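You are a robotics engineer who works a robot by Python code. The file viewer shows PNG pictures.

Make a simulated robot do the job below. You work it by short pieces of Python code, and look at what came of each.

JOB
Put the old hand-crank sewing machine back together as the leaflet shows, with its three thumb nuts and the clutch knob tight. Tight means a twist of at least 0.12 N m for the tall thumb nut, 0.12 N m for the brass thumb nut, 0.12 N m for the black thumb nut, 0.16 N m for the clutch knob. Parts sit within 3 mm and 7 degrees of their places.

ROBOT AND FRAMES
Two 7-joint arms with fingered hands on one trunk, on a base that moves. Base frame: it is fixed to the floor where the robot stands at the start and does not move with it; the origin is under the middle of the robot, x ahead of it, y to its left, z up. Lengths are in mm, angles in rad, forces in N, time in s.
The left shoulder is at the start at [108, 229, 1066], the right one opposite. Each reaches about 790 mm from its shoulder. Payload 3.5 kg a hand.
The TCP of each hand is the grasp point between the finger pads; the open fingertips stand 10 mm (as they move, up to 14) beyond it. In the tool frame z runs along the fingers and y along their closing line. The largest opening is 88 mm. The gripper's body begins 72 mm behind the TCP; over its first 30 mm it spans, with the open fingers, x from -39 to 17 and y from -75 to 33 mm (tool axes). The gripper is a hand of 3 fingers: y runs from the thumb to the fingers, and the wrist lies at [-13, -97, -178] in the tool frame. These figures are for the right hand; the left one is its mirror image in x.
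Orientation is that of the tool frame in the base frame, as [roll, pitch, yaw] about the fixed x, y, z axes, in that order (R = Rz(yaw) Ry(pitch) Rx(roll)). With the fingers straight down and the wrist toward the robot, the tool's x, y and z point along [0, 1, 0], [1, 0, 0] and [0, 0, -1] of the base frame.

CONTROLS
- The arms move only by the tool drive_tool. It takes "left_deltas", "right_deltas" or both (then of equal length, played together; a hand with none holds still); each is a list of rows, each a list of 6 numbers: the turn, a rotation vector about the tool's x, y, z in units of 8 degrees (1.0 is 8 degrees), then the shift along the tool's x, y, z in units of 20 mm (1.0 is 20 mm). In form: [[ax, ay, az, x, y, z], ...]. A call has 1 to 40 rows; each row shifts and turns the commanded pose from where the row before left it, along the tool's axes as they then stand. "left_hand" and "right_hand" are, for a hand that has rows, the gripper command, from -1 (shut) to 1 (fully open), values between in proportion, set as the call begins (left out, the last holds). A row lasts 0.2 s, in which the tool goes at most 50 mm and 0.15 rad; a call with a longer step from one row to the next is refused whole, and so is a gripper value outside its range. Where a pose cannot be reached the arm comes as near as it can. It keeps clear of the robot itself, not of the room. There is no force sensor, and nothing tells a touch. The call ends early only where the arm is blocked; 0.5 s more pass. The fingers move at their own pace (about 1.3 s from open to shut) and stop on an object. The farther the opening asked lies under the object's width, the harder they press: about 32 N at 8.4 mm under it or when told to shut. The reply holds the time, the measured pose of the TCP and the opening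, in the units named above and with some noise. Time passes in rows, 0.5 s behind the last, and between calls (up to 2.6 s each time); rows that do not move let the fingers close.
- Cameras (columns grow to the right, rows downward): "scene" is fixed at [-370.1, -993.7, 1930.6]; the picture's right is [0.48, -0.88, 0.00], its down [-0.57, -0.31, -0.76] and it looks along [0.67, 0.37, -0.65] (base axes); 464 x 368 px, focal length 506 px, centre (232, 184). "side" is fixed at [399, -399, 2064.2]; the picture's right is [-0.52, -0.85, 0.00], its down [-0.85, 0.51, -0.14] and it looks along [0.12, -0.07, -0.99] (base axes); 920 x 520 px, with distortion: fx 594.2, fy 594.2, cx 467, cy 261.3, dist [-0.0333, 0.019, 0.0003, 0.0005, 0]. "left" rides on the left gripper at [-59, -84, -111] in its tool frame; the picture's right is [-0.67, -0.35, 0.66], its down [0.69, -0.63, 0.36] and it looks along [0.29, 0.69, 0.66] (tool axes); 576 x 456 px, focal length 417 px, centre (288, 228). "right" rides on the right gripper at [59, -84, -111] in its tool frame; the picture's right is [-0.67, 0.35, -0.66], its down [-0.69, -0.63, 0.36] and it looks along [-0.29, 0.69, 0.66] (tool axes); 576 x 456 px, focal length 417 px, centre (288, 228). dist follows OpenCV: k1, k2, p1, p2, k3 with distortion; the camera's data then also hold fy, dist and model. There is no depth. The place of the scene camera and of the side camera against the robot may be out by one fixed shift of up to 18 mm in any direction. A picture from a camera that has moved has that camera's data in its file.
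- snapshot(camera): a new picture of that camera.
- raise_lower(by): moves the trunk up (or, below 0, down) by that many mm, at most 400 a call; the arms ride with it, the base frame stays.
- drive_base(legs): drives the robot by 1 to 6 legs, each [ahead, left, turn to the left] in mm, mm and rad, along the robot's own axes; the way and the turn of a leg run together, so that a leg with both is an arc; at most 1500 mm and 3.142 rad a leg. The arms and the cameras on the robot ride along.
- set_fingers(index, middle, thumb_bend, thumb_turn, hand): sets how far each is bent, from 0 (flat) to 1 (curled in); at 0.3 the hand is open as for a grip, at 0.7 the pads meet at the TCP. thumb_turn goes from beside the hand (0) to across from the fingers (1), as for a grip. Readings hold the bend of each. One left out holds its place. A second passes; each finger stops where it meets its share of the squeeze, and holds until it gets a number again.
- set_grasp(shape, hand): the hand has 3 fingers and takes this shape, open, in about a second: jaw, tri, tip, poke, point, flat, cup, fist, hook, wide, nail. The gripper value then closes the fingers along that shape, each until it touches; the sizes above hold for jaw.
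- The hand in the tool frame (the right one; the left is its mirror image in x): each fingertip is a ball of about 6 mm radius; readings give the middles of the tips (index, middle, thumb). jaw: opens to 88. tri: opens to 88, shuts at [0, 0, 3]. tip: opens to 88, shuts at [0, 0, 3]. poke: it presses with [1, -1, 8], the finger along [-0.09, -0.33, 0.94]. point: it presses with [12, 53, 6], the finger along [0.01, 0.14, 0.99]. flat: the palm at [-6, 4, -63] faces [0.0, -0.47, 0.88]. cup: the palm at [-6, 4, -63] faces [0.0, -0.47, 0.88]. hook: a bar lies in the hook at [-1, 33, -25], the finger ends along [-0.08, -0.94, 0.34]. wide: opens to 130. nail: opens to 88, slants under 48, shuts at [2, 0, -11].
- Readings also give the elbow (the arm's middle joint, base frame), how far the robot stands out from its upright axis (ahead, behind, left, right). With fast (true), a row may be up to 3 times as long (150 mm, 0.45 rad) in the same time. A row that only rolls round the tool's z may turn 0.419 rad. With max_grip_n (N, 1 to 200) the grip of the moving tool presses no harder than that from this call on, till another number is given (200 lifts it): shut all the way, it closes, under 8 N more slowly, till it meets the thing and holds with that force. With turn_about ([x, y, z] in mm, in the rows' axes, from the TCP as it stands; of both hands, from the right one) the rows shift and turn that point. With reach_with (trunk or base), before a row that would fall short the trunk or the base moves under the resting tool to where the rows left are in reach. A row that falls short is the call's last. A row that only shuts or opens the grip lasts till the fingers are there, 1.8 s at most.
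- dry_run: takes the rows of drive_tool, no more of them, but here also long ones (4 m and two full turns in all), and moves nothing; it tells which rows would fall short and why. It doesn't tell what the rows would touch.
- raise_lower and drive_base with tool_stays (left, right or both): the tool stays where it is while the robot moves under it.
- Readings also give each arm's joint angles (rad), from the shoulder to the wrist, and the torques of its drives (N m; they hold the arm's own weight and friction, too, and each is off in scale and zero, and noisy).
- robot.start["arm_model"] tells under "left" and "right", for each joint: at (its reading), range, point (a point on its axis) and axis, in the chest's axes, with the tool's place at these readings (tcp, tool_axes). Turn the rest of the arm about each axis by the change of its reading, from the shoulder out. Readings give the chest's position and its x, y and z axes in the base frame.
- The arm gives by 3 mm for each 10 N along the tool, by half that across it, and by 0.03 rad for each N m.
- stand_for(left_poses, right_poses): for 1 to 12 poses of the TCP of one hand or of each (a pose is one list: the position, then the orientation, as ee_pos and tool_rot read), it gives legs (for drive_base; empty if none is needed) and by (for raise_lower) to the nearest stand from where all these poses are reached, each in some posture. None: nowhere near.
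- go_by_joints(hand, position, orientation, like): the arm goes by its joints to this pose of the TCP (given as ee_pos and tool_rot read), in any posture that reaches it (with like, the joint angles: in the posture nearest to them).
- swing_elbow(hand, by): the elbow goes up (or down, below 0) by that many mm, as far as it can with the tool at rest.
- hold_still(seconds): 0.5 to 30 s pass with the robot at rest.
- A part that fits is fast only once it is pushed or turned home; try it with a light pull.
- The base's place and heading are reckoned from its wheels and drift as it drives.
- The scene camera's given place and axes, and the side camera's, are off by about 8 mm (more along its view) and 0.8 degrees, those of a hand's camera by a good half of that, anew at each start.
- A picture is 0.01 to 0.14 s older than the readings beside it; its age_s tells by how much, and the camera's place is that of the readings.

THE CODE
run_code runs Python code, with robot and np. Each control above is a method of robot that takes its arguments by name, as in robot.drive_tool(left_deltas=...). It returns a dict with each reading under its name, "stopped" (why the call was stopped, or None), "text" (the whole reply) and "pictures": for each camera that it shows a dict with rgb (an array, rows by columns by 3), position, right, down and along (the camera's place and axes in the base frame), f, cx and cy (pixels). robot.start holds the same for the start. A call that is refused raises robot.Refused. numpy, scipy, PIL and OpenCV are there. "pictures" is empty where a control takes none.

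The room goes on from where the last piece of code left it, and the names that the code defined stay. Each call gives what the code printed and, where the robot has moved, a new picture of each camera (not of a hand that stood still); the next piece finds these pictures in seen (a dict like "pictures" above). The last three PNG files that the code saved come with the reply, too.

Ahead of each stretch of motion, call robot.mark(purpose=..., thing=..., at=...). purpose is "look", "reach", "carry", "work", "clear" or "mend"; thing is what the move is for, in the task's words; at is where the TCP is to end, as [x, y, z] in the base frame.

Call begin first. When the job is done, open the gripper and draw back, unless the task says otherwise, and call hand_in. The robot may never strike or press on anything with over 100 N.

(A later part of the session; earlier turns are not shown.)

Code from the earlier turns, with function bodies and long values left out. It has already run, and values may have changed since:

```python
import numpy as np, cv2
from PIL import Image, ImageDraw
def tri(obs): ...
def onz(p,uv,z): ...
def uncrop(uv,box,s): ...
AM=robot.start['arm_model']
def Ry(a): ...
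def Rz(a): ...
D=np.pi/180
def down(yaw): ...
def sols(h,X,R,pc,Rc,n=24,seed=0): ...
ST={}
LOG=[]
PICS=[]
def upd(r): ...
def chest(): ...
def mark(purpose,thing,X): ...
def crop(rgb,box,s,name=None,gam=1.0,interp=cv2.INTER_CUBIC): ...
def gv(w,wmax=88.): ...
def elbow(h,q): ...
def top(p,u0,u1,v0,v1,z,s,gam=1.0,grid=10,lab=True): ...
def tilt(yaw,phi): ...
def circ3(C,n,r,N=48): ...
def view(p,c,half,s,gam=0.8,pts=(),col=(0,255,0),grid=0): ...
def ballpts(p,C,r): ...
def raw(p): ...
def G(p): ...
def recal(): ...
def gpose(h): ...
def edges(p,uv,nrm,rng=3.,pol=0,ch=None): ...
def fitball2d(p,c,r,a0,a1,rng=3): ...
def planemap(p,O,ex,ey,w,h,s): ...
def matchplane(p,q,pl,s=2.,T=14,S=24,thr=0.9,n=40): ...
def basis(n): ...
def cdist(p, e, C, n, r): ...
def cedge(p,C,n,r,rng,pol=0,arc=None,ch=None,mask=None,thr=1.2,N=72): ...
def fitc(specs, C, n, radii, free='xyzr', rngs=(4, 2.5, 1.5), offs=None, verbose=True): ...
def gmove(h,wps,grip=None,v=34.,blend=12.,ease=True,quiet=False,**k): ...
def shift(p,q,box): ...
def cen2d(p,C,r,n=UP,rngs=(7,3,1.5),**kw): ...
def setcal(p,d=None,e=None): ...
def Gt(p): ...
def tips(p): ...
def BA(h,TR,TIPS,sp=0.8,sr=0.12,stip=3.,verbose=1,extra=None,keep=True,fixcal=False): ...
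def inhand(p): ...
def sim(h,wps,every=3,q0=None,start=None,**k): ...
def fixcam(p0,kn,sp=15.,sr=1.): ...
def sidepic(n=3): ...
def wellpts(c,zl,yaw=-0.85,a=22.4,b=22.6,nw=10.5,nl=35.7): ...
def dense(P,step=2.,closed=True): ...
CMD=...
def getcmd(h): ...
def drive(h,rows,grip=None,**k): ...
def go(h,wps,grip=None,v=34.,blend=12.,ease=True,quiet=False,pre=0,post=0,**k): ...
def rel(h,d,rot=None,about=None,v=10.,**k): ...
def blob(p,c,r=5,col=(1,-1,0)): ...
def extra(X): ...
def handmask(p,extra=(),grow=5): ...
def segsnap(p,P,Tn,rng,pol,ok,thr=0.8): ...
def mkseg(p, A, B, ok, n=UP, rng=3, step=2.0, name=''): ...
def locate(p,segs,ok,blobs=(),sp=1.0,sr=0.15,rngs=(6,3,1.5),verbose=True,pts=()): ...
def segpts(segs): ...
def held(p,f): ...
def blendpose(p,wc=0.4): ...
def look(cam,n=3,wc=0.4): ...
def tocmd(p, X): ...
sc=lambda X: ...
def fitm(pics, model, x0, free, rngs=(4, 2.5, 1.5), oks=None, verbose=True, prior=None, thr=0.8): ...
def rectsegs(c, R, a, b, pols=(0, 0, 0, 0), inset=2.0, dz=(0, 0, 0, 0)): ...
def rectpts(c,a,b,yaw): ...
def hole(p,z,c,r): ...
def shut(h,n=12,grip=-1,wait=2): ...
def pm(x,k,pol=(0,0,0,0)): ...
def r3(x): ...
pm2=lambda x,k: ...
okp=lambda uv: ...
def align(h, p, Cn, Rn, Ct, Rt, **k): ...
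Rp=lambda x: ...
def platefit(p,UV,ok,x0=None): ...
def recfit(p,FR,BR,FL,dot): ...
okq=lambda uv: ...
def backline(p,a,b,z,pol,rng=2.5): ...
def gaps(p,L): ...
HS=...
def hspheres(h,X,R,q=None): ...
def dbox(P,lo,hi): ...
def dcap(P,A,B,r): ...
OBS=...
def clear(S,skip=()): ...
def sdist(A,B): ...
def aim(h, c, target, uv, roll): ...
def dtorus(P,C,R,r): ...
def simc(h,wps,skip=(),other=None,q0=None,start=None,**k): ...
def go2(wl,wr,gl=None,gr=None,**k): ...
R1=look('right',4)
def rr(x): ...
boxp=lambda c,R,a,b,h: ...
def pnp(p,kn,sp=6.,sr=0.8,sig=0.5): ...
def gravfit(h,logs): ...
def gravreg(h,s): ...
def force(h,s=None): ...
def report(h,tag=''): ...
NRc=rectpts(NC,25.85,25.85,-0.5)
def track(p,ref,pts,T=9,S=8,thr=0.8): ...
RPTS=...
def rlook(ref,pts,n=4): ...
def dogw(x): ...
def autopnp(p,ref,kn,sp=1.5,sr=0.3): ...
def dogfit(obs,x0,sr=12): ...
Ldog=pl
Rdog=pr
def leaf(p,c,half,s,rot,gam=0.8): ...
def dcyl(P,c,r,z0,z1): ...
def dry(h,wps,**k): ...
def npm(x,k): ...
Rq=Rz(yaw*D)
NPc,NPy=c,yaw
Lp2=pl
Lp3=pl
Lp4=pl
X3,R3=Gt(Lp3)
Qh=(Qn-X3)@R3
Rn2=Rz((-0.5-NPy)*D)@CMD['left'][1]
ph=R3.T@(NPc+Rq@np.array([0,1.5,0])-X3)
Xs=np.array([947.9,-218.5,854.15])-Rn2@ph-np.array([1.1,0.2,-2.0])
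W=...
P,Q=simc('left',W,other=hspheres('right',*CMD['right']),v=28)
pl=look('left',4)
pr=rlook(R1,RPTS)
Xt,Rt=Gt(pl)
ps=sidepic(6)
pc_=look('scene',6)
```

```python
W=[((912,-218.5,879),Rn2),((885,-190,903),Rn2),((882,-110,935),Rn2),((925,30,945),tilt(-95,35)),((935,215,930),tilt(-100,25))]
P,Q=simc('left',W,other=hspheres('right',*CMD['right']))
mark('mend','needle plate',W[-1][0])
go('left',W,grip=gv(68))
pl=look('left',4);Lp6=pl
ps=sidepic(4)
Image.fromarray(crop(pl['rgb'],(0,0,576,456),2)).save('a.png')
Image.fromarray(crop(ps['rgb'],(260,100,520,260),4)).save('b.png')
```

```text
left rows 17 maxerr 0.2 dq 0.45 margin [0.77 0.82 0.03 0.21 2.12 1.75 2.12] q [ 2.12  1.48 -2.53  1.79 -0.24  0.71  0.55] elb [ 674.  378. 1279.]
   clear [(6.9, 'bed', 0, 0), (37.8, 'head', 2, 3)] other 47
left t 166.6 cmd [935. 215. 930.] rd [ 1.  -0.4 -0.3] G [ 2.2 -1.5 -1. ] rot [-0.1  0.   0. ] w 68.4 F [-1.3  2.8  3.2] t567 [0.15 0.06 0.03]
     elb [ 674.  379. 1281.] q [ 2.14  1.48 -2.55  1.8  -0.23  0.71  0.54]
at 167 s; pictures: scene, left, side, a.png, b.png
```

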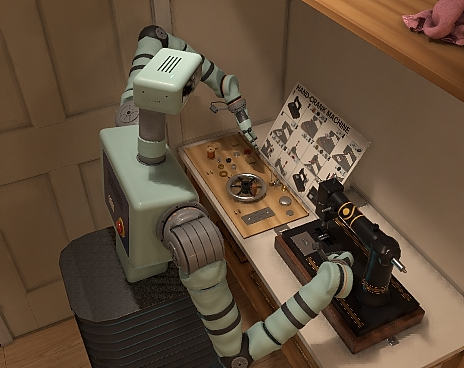

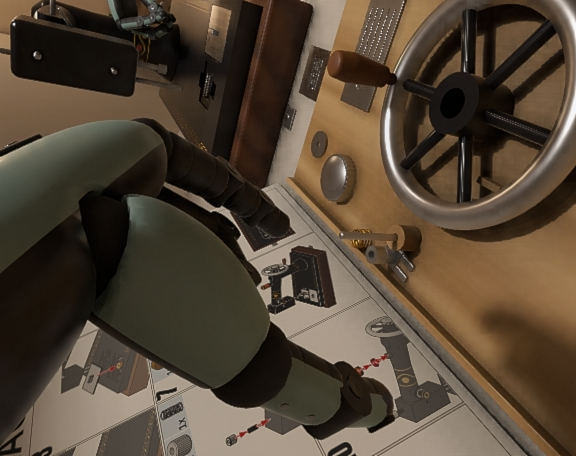

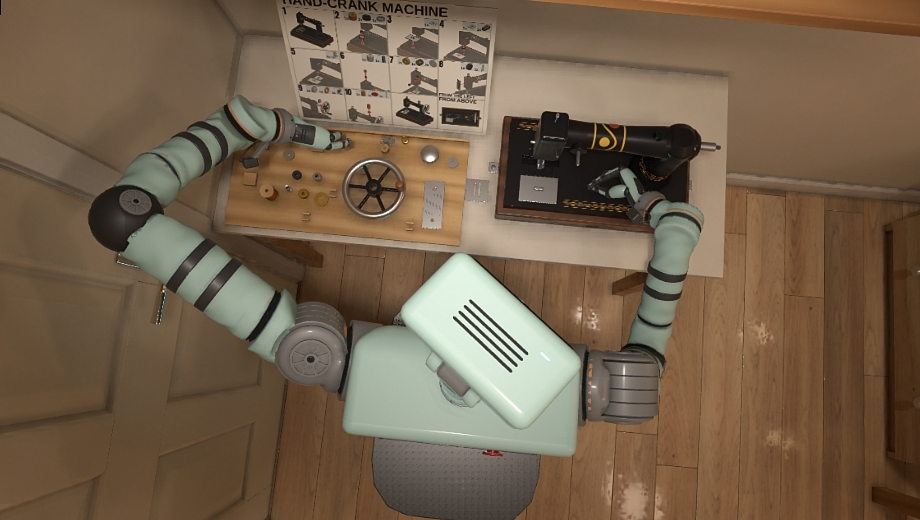

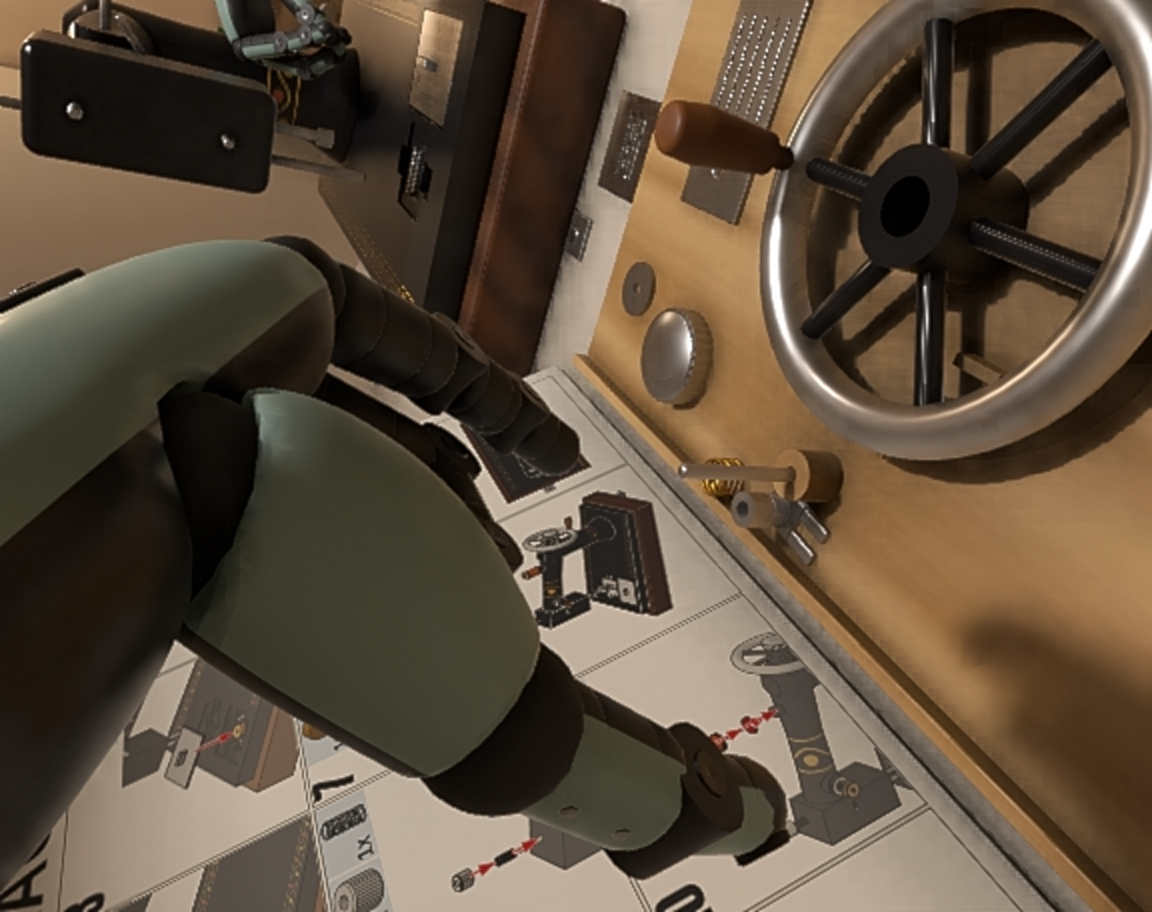

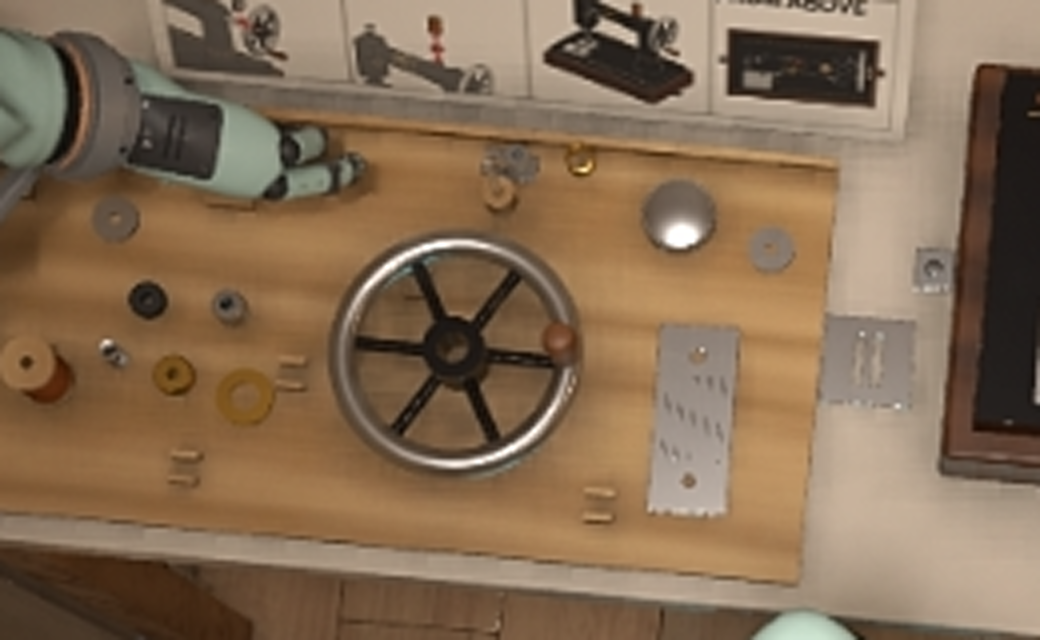

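```python
pc_=look('scene',8);ps=sidepic(8);pl=look('left',8);Lp6=pl
Image.fromarray(view(pl,(315,75),(35,45),10,gam=0.7)).save('a.png')
Image.fromarray(view(ps,(478,188),(26,26),16,gam=0.9)).save('b.png')
Image.fromarray(view(pc_,(285,225),(30,25),14,gam=0.8)).save('c.png')
```

```text
at 167 s; pictures: a.png, b.png, c.png
```

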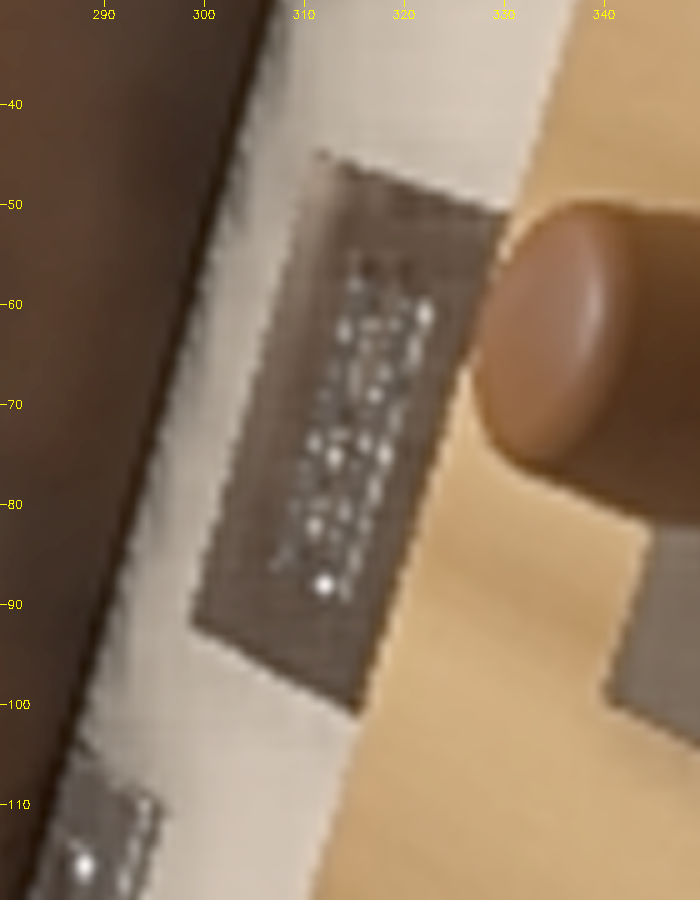

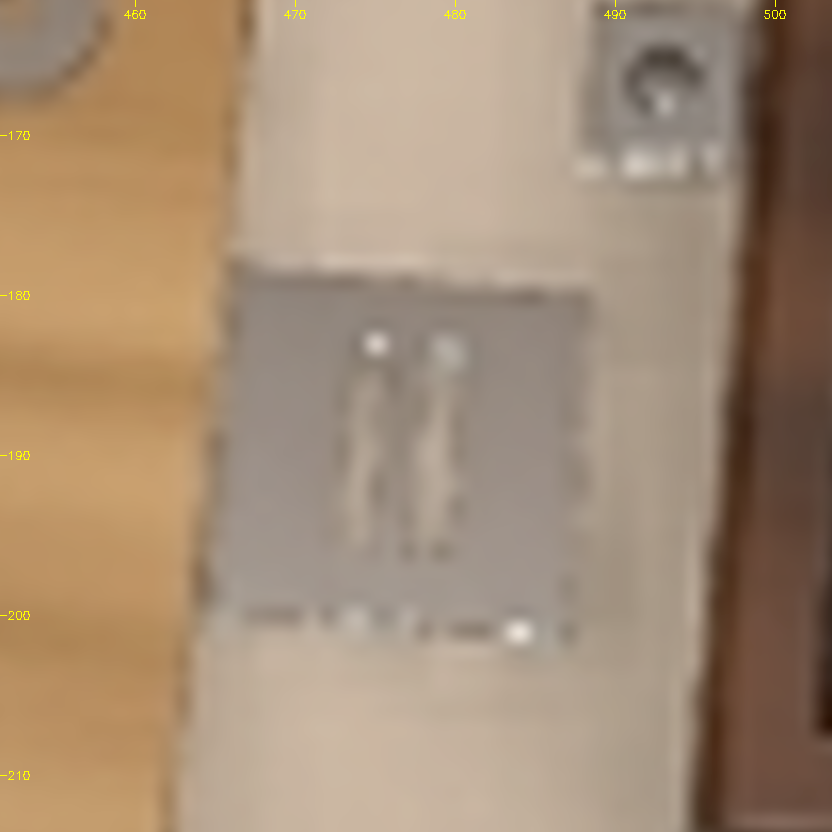

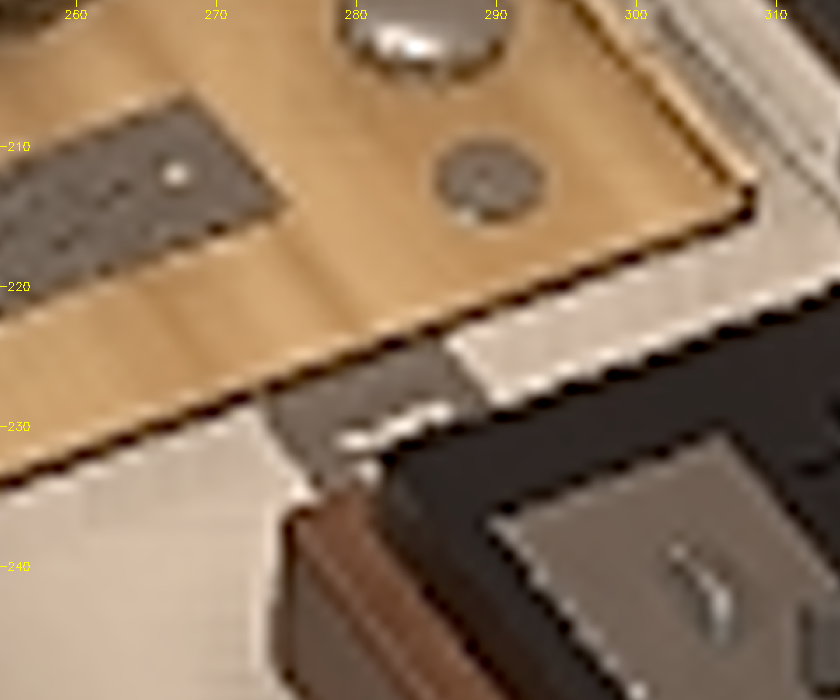

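```python
ims=[]
for q in (Lp2,Lp3,Lp4):
    F=tips(q)
    ims.append(view(q,(280,238),(30,36),6,gam=0.45,pts=[ballpts(q,F[0],6),[F[0]]]))
Image.fromarray(np.hstack(ims)).save('a.png')
ims=[]
for q in (Lp2,Lp3):
    F=tips(q)
    ims.append(view(q,(360,385),(48,55),6,gam=0.45,pts=[ballpts(q,F[2],6),[F[2]]]))
Image.fromarray(np.hstack(ims)).save('b.png')
print([ (p['id'],p['st']['left_width']) for p in PICS if p['cam']=='left'][20:40])
```

```text
[(26, 28.7), (27, 26.9), (28, 27.0), (29, 27.0), (30, 39.0), (31, 35.1), (32, 19.9), (33, 17.1), (34, 17.1), (35, 18.7), (36, 30.5), (37, 78.0), (38, 12.8), (39, 0.0), (40, 16.1), (41, 4.8), (42, 0.2), (43, 0.1), (44, 1.4), (45, 1.4)]
at 167 s; pictures: a.png, b.png
```

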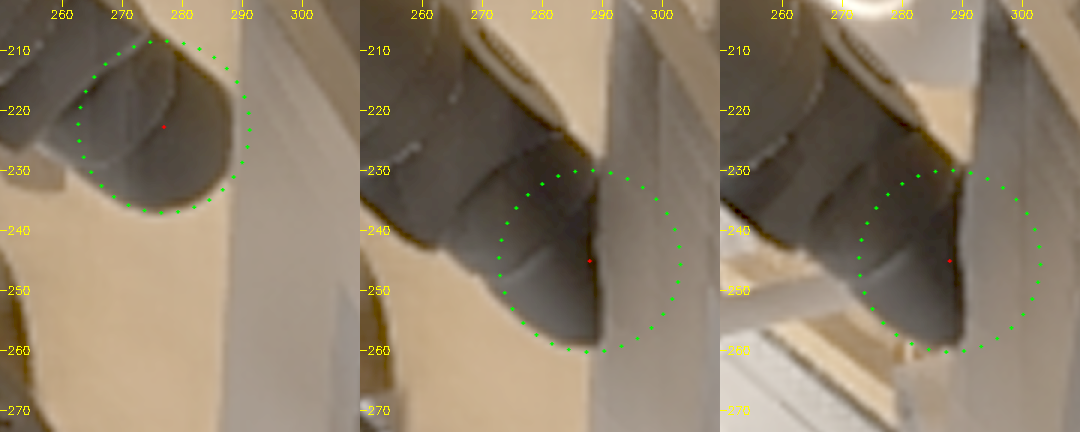

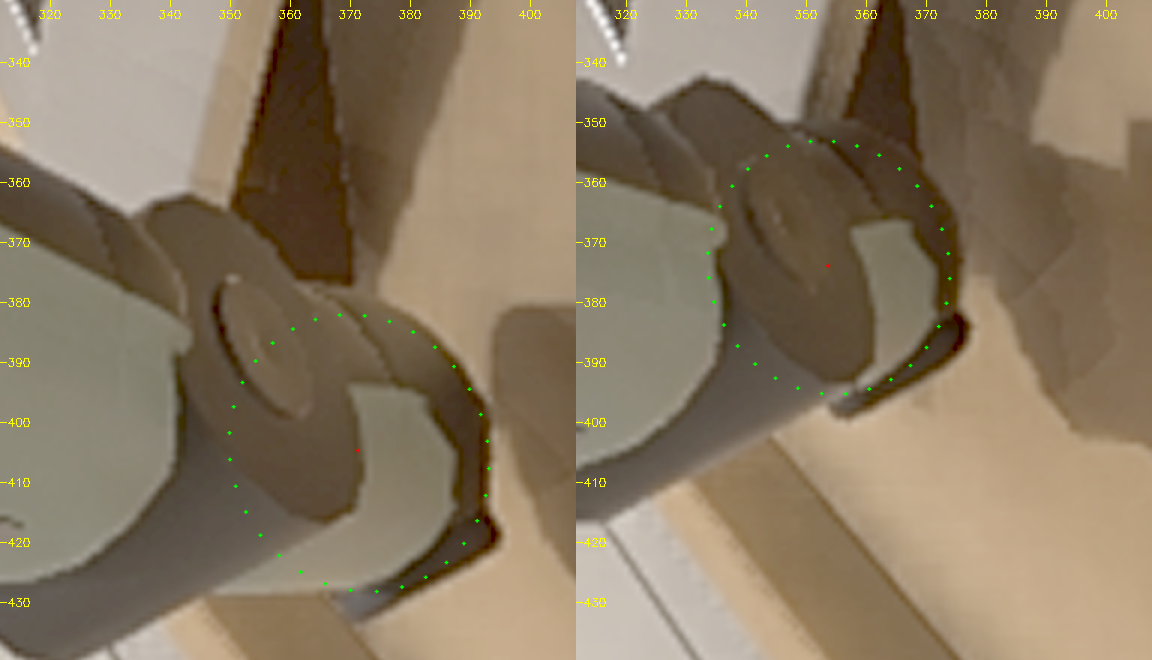

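```python
last=None
for s in LOG:
    k=(s['left_width'],)
    if k!=last and 94<s['clock']<122: print(s['clock'],s['left_width'],s['left_fingertips'],{k:v for k,v in s.items() if 'bend' in k and 'left' in k})
    last=k
print([k for k in ST])
ims=[]
for i in (40,41):
    q=PICS[i];F=tips(q)
    ims.append(view(q,(300,290),(55,70),5,gam=0.45,pts=[ballpts(q,F[0],6),ballpts(q,F[2],6)]))
Image.fromarray(np.hstack(ims)).save('a.png')
Image.fromarray(view(PICS[45],(300,290),(70,70),6,gam=0.45)).save('b.png')
print(tri([(Ldog,(341,316)),(Rdog,(173.7,213.5))]), onz(Ldog,(348,281),855),onz(Rdog,(173.7,213.5),855))
```

```text
94.5 0.0 [[-4.8, 4.5, 4.3], [9.1, 4.2, 4.0], [0.8, -5.3, 3.0]] {'left_bend': [0.68, 0.71, 0.7, 1.0]}
95.4 77.3 [[-1.4, 46.6, 3.7], [8.4, -3.9, -38.4], [-0.3, -44.0, 2.7]] {'left_bend': [0.33, 0.92, 0.34, 0.98]}
97.7 16.1 [[-2.4, 13.9, -10.3], [7.4, -2.7, -39.7], [-0.8, -14.7, -11.2]] {'left_bend': [0.72, 0.93, 0.5, 1.0]}
99.1 16.7 [[-2.2, 15.0, -10.2], [7.4, -2.7, -39.7], [-0.8, -14.7, -11.2]] {'left_bend': [0.72, 0.93, 0.5, 1.0]}
100.2 4.8 [[-3.1, 5.1, -11.3], [7.4, -2.7, -39.7], [-1.9, -9.9, -12.7]] {'left_bend': [0.76, 0.94, 0.5, 1.0]}
101.9 0.2 [[-2.6, 4.7, -9.6], [6.9, -2.4, -48.8], [-1.3, -9.3, -11.2]] {'left_bend': [0.75, 1.0, 0.5, 1.0]}
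103.8 0.1 [[-2.6, 4.7, -9.6], [6.9, -2.4, -48.8], [-1.8, -8.6, -11.1]] {'left_bend': [0.75, 1.0, 0.5, 1.0]}
108.9 1.4 [[-2.9, 3.0, -10.6], [6.9, -2.4, -48.8], [-3.2, -10.4, -10.7]] {'left_bend': [0.76, 1.0, 0.5, 1.0]}
112.7 2.3 [[-2.9, 3.0, -10.6], [6.9, -2.4, -48.8], [-0.3, -9.6, -12.3]] {'left_bend': [0.76, 1.0, 0.5, 1.0]}
113.7 1.4 [[-2.6, 4.8, -11.4], [6.9, -2.4, -48.8], [-0.8, -10.0, -12.2]] {'left_bend': [0.76, 1.0, 0.5, 1.0]}
115.4 2.0 [[-2.6, 4.8, -11.4], [6.9, -2.4, -48.8], [-2.0, -10.1, -12.2]] {'left_bend': [0.76, 1.0, 0.5, 1.0]}
117.5 1.5 [[-2.6, 4.8, -11.4], [6.9, -2.4, -48.8], [-3.2, -9.4, -10.9]] {'left_bend': [0.75, 1.0, 0.5, 1.0]}
118.4 1.9 [[-2.6, 4.8, -11.4], [6.9, -2.4, -48.8], [-2.5, -9.4, -11.2]] {'left_bend': [0.75, 1.0, 0.5, 1.0]}
119.6 20.7 [[-2.1, 15.0, -11.8], [6.8, -4.0, -43.5], [-2.2, -17.2, -10.0]] {'left_bend': [0.71, 0.96, 0.5, 1.0]}
120.9 20.3 [[-2.0, 16.2, -10.8], [7.1, -3.6, -39.7], [-1.6, -15.5, -10.6]] {'left_bend': [0.71, 0.93, 0.5, 1.0]}
['stopped', 'text', 'clock', 'left_ee_pos', 'left_tool_rot', 'left_width', 'left_shape', 'left_bend', 'left_fingertips', 'left_joint angles', 'left_joint torques', 'left_elbow', 'right_ee_pos', 'right_tool_rot', 'right_width', 'right_shape', 'right_bend', 'right_fingertips', 'right_joint angles', 'right_joint torques', 'right_elbow', 'trunk travel left (down, up)', 'robot x, y, heading', 'stands out', 'chest position', 'chest axes', 'arm_model', "left joints allow a turn about the tool's z of", "right joints allow a turn about the tool's z of"]
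(array([ 960.35, -227.7 ,  854.75]), array([1.83, 1.83])) [ 932.99 -225.89  855.  ] [ 962.42 -226.12  855.  ]
at 167 s; pictures: a.png, b.png
```

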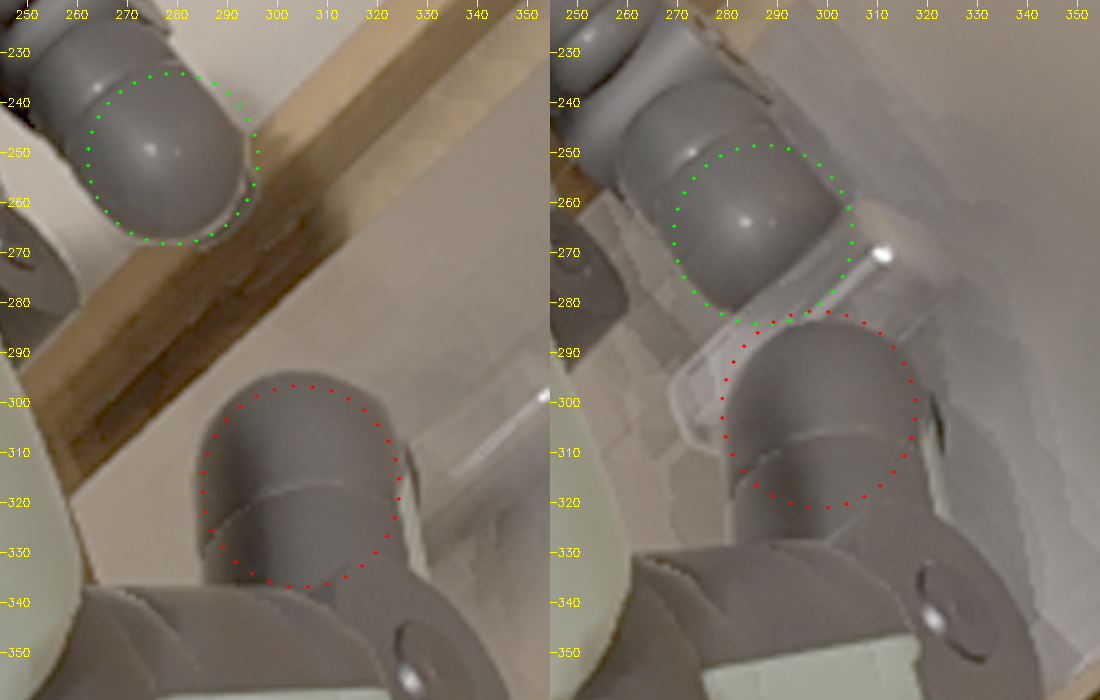

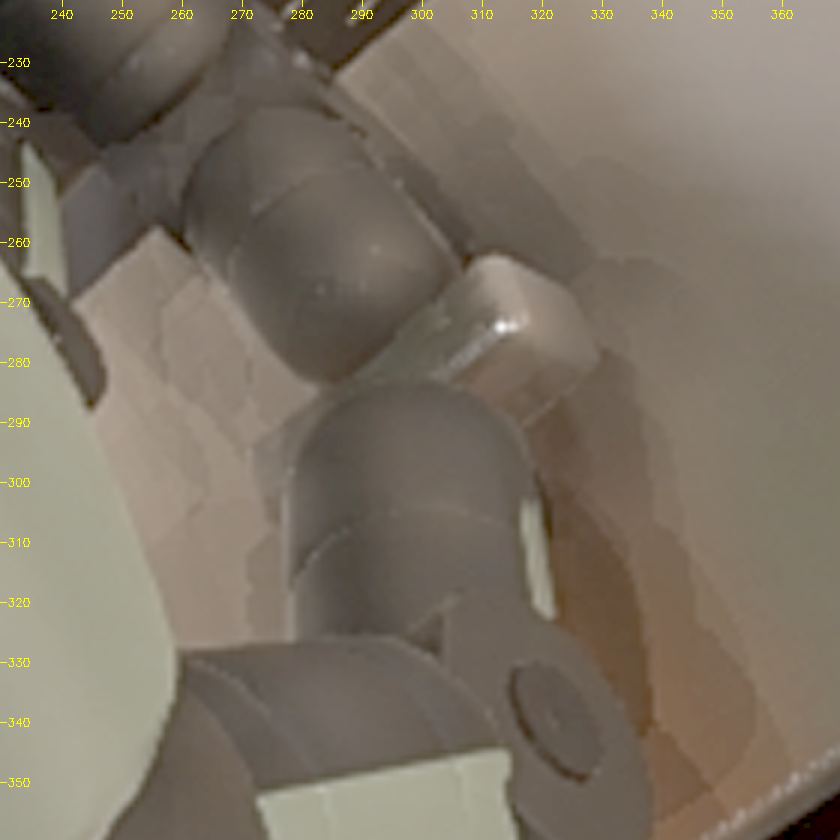

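```python
Q=np.array([onz(ps,uv,785) for uv in[(466,177.7),(488.6,179.7),(487.3,202),(464.3,199.8)]]);print(Q,Q.mean(0))
print(onz(Lp6,(311,44.7),785),onz(Lp6,(298.7,91.5),785),tri([(Lp6,(311,44.7)),(ps,(487.3,202))]),tri([(Lp6,(298.7,91.5)),(ps,(488.6,179.7))]))
Cp=Q.mean(0)
Xh=np.array([Cp[0],Cp[1],815.]);Rg_=down(0)
W=[((925,70,925),down(-45)@Ry(8*D)),((888,-65,880),Rg_),(Xh,Rg_)]
P,Qq=simc('left',W+[(Xh-[0,0,38],Rg_)],other=hspheres('right',*CMD['right']))
for k in ('base','bed','head','crank','pin'):print(k,min((OBS[k](hspheres('left',X,R)[:,:3])-HS[:,3]).min() for X,R in P).round(1))
Image.fromarray(top(PICS[24],820,900,-200,-120,854.15,8,gam=0.5)).save('a.png')
Image.fromarray(top(PICS[16],820,900,-200,-120,854.15,8,gam=0.5)).save('b.png')
```

```text
[[ 916.05  -62.37  785.  ]
 [ 915.71 -112.88  785.  ]
 [ 864.67 -113.85  785.  ]
 [ 865.37  -62.73  785.  ]] [890.45 -87.96 785.  ]
[ 865.11 -110.7   785.  ] [ 913.59 -109.66  785.  ] (array([ 865.13, -113.9 ,  783.33]), array([0.04, 0.04])) (array([ 915.02, -112.88,  783.63]), array([1.05, 1.05]))
left rows 23 maxerr 67.9 dq 1.28 margin [0.62 0.51 0.03 0.31 1.42 1.89 0.03] q [ 2.07  0.11 -2.42  1.84  1.03 -0.97  2.97] elb [ 804.   25. 1224.]
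   clear [(-14.0, 'table', 0, 22)] other 158
base 20.8
bed 32.0
head 95.5
crank 61.3
pin 74.7
at 167 s; pictures: a.png, b.png
```

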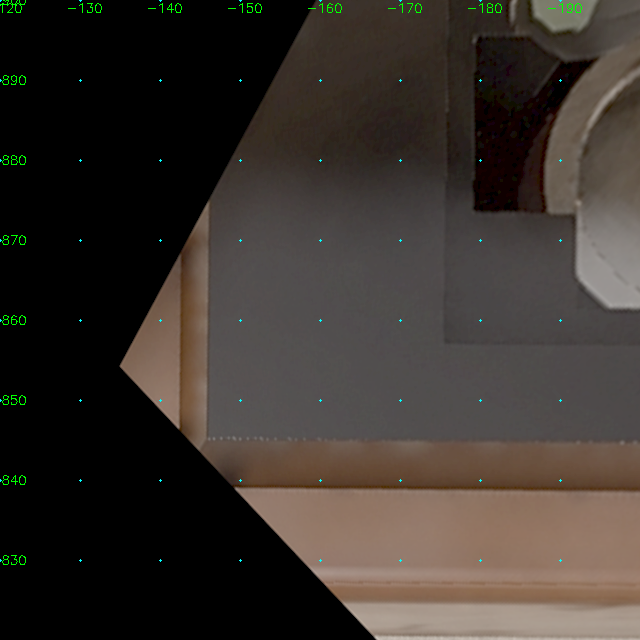

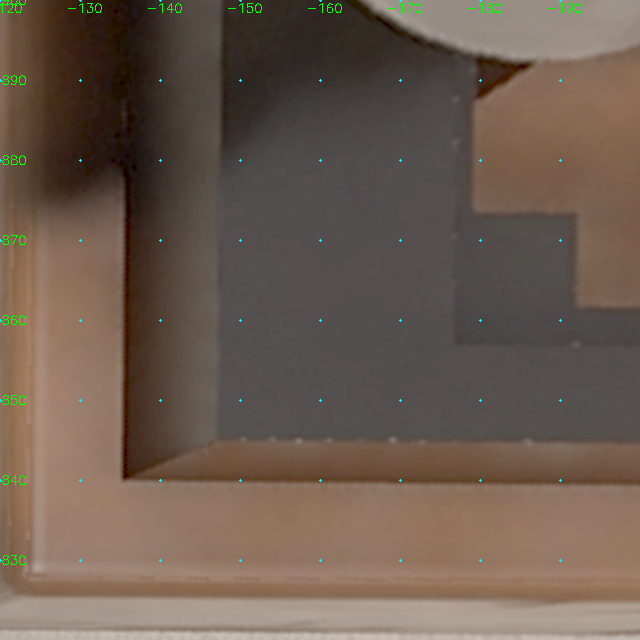

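```python
for (X,R),q in list(zip(P,Qq))[::2]: print(X.round(),q)
print(np.array(AM['left']['range']).T)
pc,Rc=chest()
for R in (down(0),down(-45)):
    X=Xh-[0,0,38] if R[1,1]>-0.1 else np.array([853,-154,850.])
    for s in sols('left',X,R,pc,Rc,n=40)[:8]: print(round(s[0],2),s[1],s[2].round())
    print()
print([ (s['clock'],s['left_joint angles']) for s in LOG if s['clock'] in (108.9,110.8,120.9,57.2,93.0)])
```

```text
[935. 211. 930.] [ 2.13  1.47 -2.54  1.81 -0.23  0.67  0.6 ]
[933. 186. 929.] [ 2.16  1.45 -2.54  1.91 -0.18  0.47  0.85]
[931. 156. 928.] [ 2.19  1.39 -2.54  2.01 -0.17  0.23  1.2 ]
[929. 127. 927.] [ 2.21  1.3  -2.54  2.08 -1.39  0.04  2.78]
[927.  98. 926.] [ 2.24  1.19 -2.54  2.05 -1.3   0.05  2.97]
[924.  68. 924.] [ 2.25  1.06 -2.54  2.   -1.01  0.05  2.97]
[915.  34. 913.] [ 2.23  0.93 -2.54  1.98 -0.68 -0.06  2.97]
[906.  -0. 902.] [ 2.35  0.6  -2.53  2.2   0.6  -0.72  2.59]
[896. -34. 890.] [ 2.35  0.44 -2.45  2.16  0.87 -0.83  2.75]
[888. -67. 873.] [ 2.34  0.29 -2.39  2.07  1.1  -0.89  2.87]
[890. -87. 810.] [ 2.16  0.16 -2.4   1.92  1.07 -0.94  2.94]
[890. -88. 777.] [ 2.07  0.11 -2.42  1.84  1.03 -0.97  2.97]
[[-1.15 -0.4  -2.57  0.03 -2.86 -2.86 -3.  ]
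 [ 2.97  2.57  2.57  2.51  2.86  2.86  3.  ]]
0.66 [ 0.76  0.36 -1.03  1.86  0.73 -1.96  1.91] [711. 197. 917.]
0.65 [ 1.24  0.52 -1.53  1.86  0.98 -1.75  2.34] [ 799.  201. 1032.]
0.64 [ 1.27  0.52 -1.56  1.86  0.99 -1.74  2.36] [ 803.  199. 1040.]
0.61 [ 0.56  0.21 -0.82  1.85  0.54 -1.96  1.63] [659. 167. 878.]
0.48 [ 0.45  0.07 -0.69  1.84  0.39 -1.91  1.43] [623. 136. 861.]
0.41 [ 0.4   0.01 -0.63  1.84  0.31 -1.88  1.33] [607. 120. 857.]
0.41 [ 0.39  0.   -0.63  1.84  0.3  -1.88  1.32] [606. 119. 856.]
0.26 [ 0.3  -0.14 -0.52  1.83  0.14 -1.79  1.11] [575.  82. 854.]

0.53 [ 0.74  0.26 -0.82  1.98  0.97 -1.81  1.02] [708. 171. 910.]
0.52 [ 0.88  0.38 -0.96  1.99  1.01 -1.7   1.15] [742. 194. 944.]
0.52 [ 0.98  0.45 -1.06  1.99  1.02 -1.61  1.23] [762. 203. 971.]
0.51 [ 1.76  0.55 -1.85  2.    0.91 -0.98  1.81] [ 831.  164. 1181.]
0.51 [ 1.46  0.59 -1.55  2.    1.   -1.22  1.57] [ 821.  200. 1102.]
0.31 [ 0.46 -0.09 -0.55  1.97  0.77 -1.98  0.65] [623.  89. 867.]
0.21 [ 0.41 -0.19 -0.5   1.96  0.7  -2.    0.54] [603.  65. 866.]
0.19 [ 0.4  -0.21 -0.48  1.96  0.69 -2.    0.52] [599.  60. 866.]

[(57.2, [1.775, 0.586, -1.337, 1.93, 1.497, -1.063, 0.501]), (93.0, [1.176, 1.948, -1.375, 1.847, 1.684, -0.473, 0.471]), (108.9, [2.105, 0.265, -1.515, 1.843, 1.817, -2.091, 2.834]), (110.8, [1.976, 0.333, -1.428, 1.878, 1.693, -2.018, 2.639]), (120.9, [2.023, 0.356, -1.405, 1.932, 1.768, -2.044, 2.665])]
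at 167 s; pictures: none, as the robot has not moved
```

```python
for W in ([((925,70,930),tilt(-95,25)),((900,-20,920),tilt(-75,15)),((890,-80,880),down(-25)),(Xh,Rg_)],
          [((925,70,930),tilt(-100,30)),((900,-30,915),tilt(-80,20)),((890,-85,875),down(-25)),(Xh,Rg_)]):
    P,Qq=simc('left',W+[(Xh-[0,0,38],Rg_)],other=hspheres('right',*CMD['right']))
    print({k:min((OBS[k](hspheres('left',X,R)[:,:3])-HS[:,3]).min() for X,R in P).round(1) for k in ('base','bed','head','crank','pin')})
    for (X,R),q in list(zip(P,Qq))[::3]: print(X.round(),q)
```

```text
left rows 25 maxerr 0.2 dq 0.13 margin [0.79 0.79 0.03 0.35 1.73 1.5  0.32] q [ 1.74  0.39 -2.07  1.86  1.07 -1.35  2.68] elb [ 832.  125. 1157.]
   clear [(35.4, 'base', 0, 21), (-14.0, 'table', 0, 24)] other 158
{'base': np.float64(20.8), 'bed': np.float64(32.0), 'head': np.float64(87.0), 'crank': np.float64(74.6), 'pin': np.float64(78.3)}
[934. 205. 930.] [ 2.13  1.46 -2.54  1.82 -0.22  0.67  0.58]
[928. 117. 930.] [ 2.15  1.32 -2.48  2.   -0.06  0.32  0.79]
[915.  34. 926.] [ 2.17  1.1  -2.39  2.12  0.2  -0.04  1.07]
[899. -24. 917.] [ 2.16  0.91 -2.29  2.15  0.5  -0.34  1.37]
[896. -44. 904.] [ 2.07  0.85 -2.18  2.16  0.66 -0.61  1.64]
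[893. -64. 891.] [ 2.    0.76 -2.09  2.14  0.82 -0.85  1.93]
[890. -81. 872.] [ 1.95  0.65 -2.03  2.09  0.97 -1.07  2.24]
[890. -86. 828.] [ 1.85  0.49 -2.03  1.98  1.1  -1.31  2.58]
[890. -88. 777.] [ 1.74  0.39 -2.07  1.86  1.07 -1.35  2.68]
left rows 26 maxerr 0.2 dq 0.14 margin [0.83 0.82 0.03 0.34 1.73 1.44 0.37] q [ 1.68  0.42 -2.    1.86  1.06 -1.41  2.64] elb [ 832.  138. 1143.]
   clear [(34.2, 'base', 0, 21), (-14.0, 'table', 0, 25)] other 158
{'base': np.float64(20.8), 'bed': np.float64(32.0), 'head': np.float64(82.8), 'crank': np.float64(74.8), 'pin': np.float64(78.0)}
[934. 205. 930.] [ 2.13  1.46 -2.54  1.82 -0.22  0.67  0.56]
[928. 116. 930.] [ 2.11  1.35 -2.43  2.01 -0.07  0.32  0.69]
[915.  29. 924.] [ 2.1   1.14 -2.32  2.14  0.19 -0.08  0.94]
[899. -34. 912.] [ 2.09  0.91 -2.21  2.17  0.5  -0.42  1.26]
[896. -50. 900.] [ 2.    0.86 -2.11  2.17  0.66 -0.67  1.52]
[893. -66. 889.] [ 1.94  0.79 -2.03  2.14  0.8  -0.88  1.8 ]
[890. -82. 877.] [ 1.89  0.7  -1.97  2.1   0.96 -1.05  2.08]
[890. -87. 840.] [ 1.82  0.56 -1.96  2.02  1.06 -1.3   2.43]
[890. -88. 787.] [ 1.7   0.44 -2.    1.88  1.08 -1.42  2.63]
at 167 s; pictures: none, as the robot has not moved
```

```python
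mark('mend','needle plate',Xh-[0,0,38])
upd(robot.set_grasp(shape='nail',hand='left'))
Xh=np.array([Cp[0]-1,Cp[1]+1,800.])
W=[((925,70,930),tilt(-100,30)),((900,-30,915),tilt(-80,20)),((890,-85,875),down(-25)),(Xh+[0,0,20],down(-1)),(Xh,down(-1))]
go('left',W,grip=gv(56))
pl=look('left',4);Lp7=pl
print(ST['left_fingertips'],tips(pl))
Image.fromarray(crop(pl['rgb'],(188,128,488,428),3,gam=0.7)).save('a.png')
```

```text
left t 173.6 cmd [889.5 -87.  800. ] rd [ 1.6 -0.7 -2.1] G [ 0.8  0.4 -1.8] rot [-0.   0.3 -0.1] w 55.8 F [-0.   0.   0.3] t567 [-0.02  0.01  0.02]
     elb [ 833.  141. 1170.] q [ 1.75  0.46 -2.02  1.92  1.08 -1.39  2.64]
[[0.0, 33.7, -6.1], [7.9, -2.6, -39.3], [0.2, -33.2, -6.8]] [array([923.87, -87.66, 804.84]), array([887.81, -79.09, 838.15]), array([856.98, -86.25, 805.74])]
at 174 s; pictures: scene, left, side, a.png
```

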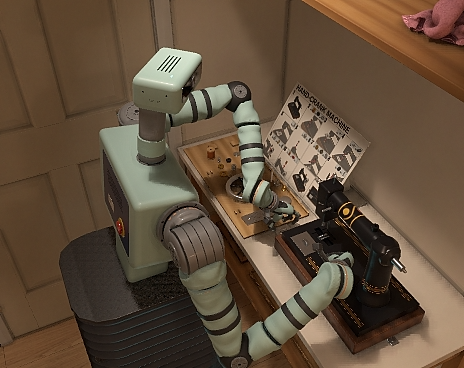

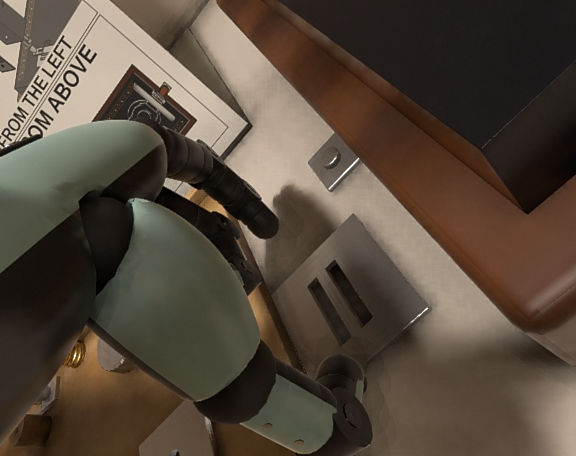

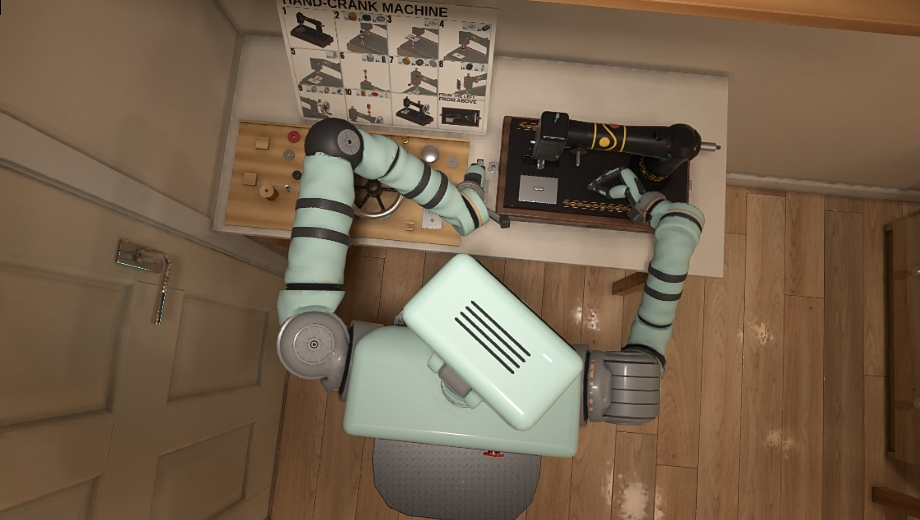

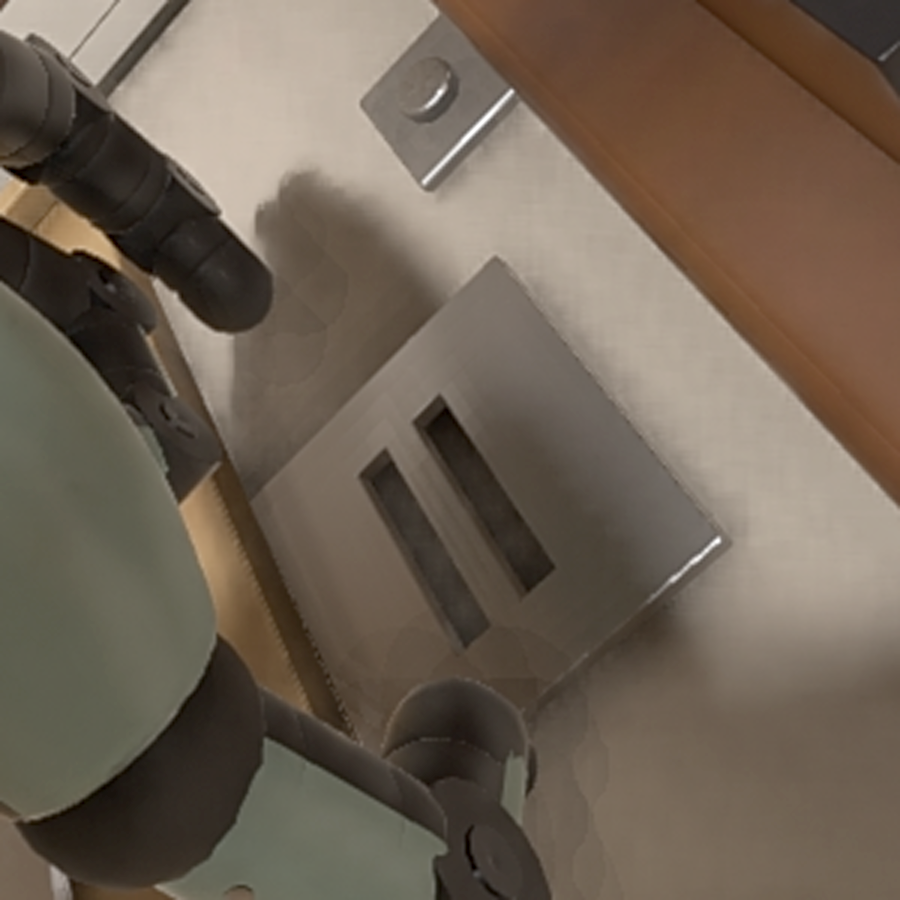

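```python
p=Lp7
Image.fromarray(view(p,(350,290),(90,90),5,gam=0.7)).save('a.png')
cs=[uncrop(uv,(188,128),3) for uv in[(496,256),(721,538),(250,499)]];print(cs)
for z in (783,784,785,786):
    Q=np.array([onz(p,uv,z) for uv in cs]);print(z,Q.round(1).tolist(),np.linalg.norm(Q[0]-Q[1]).round(2),np.linalg.norm(Q[0]-Q[2]).round(2),(Q[1]+Q[2])/2)
```

```text
[array([353., 213.]), array([428., 307.]), array([271., 294.])]
783 [[915.3, -113.6, 783.0], [865.4, -113.9, 783.0], [915.6, -63.8, 783.0]] 49.86 49.78 [890.54 -88.88 783.  ]
784 [[914.4, -113.8, 784.0], [865.0, -114.1, 784.0], [914.7, -64.4, 784.0]] 49.46 49.38 [889.86 -89.28 784.  ]
785 [[913.5, -114.0, 785.0], [864.5, -114.3, 785.0], [913.9, -65.0, 785.0]] 49.06 48.98 [889.17 -89.68 785.  ]
786 [[912.7, -114.2, 786.0], [864.0, -114.5, 786.0], [913.0, -65.6, 786.0]] 48.66 48.58 [888.49 -90.07 786.  ]
at 174 s; pictures: a.png
```

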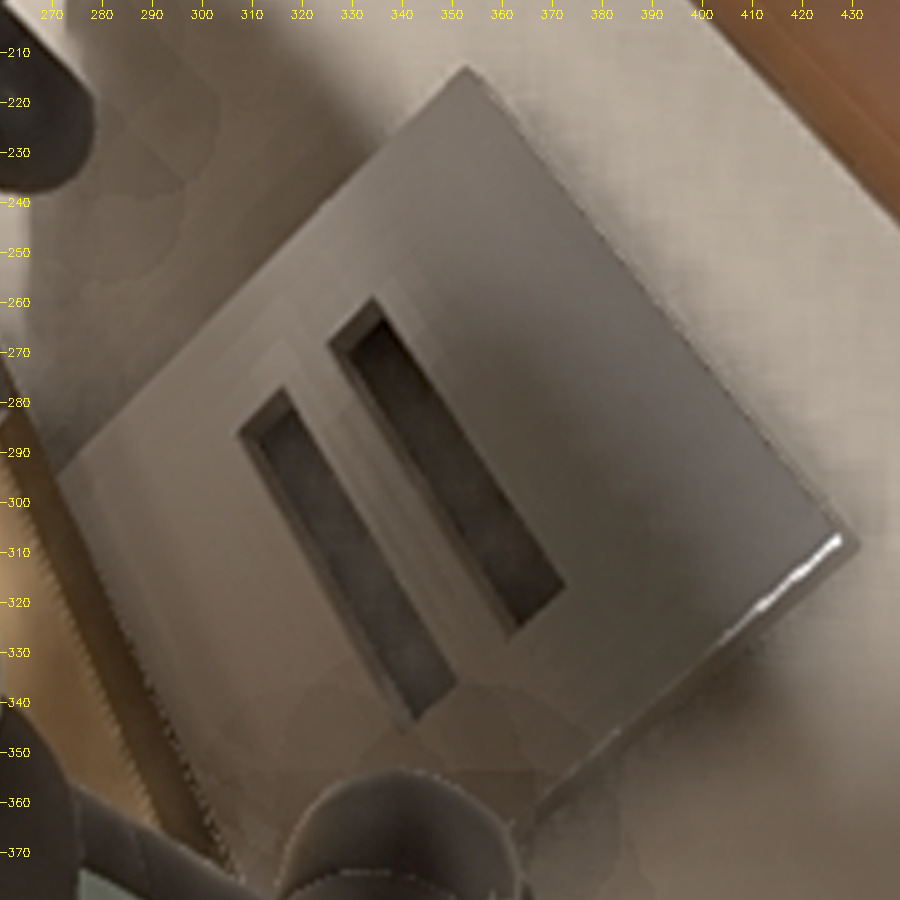

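```python
Cp=np.array([890.9,-88.7,782.4])
Xg=tocmd(Lp7,[Cp[0],Cp[1]+1.0,776.5]);print(Xg)
go('left',[(Xg+[0,0,8],down(0)),(Xg,down(0))],grip=gv(52.5),v=6,blend=3)
pl=look('left',4);Lp8=pl
print(ST['left_fingertips'],tips(pl))
Image.fromarray(view(pl,(320,290),(110,110),4,gam=0.7,pts=[dense(rectpts(Cp,25,25,0),3)])).save('a.png')
```

```text
[890.2  -87.61 777.66]
left t 175.1 cmd [890.2 -87.6 777.7] rd [ 2.6 -1.4  0.9] G [ 2.9 -0.7  1.3] rot [-0.2 -0.2 -0.2] w 51.2 F [-1.3 -0.1  5.7] t567 [ 0.28  0.23 -0.03]
     elb [ 833.  136. 1154.] q [ 1.7   0.42 -2.03  1.87  1.05 -1.39  2.65]
[[-0.1, 32.0, -8.4], [6.9, -2.9, -40.4], [0.1, -33.1, -9.1]] [array([923.81, -88.4 , 786.8 ]), array([888.86, -81.27, 818.71]), array([858.71, -88.05, 787.36])]
at 175 s; pictures: scene, left, side, a.png
```

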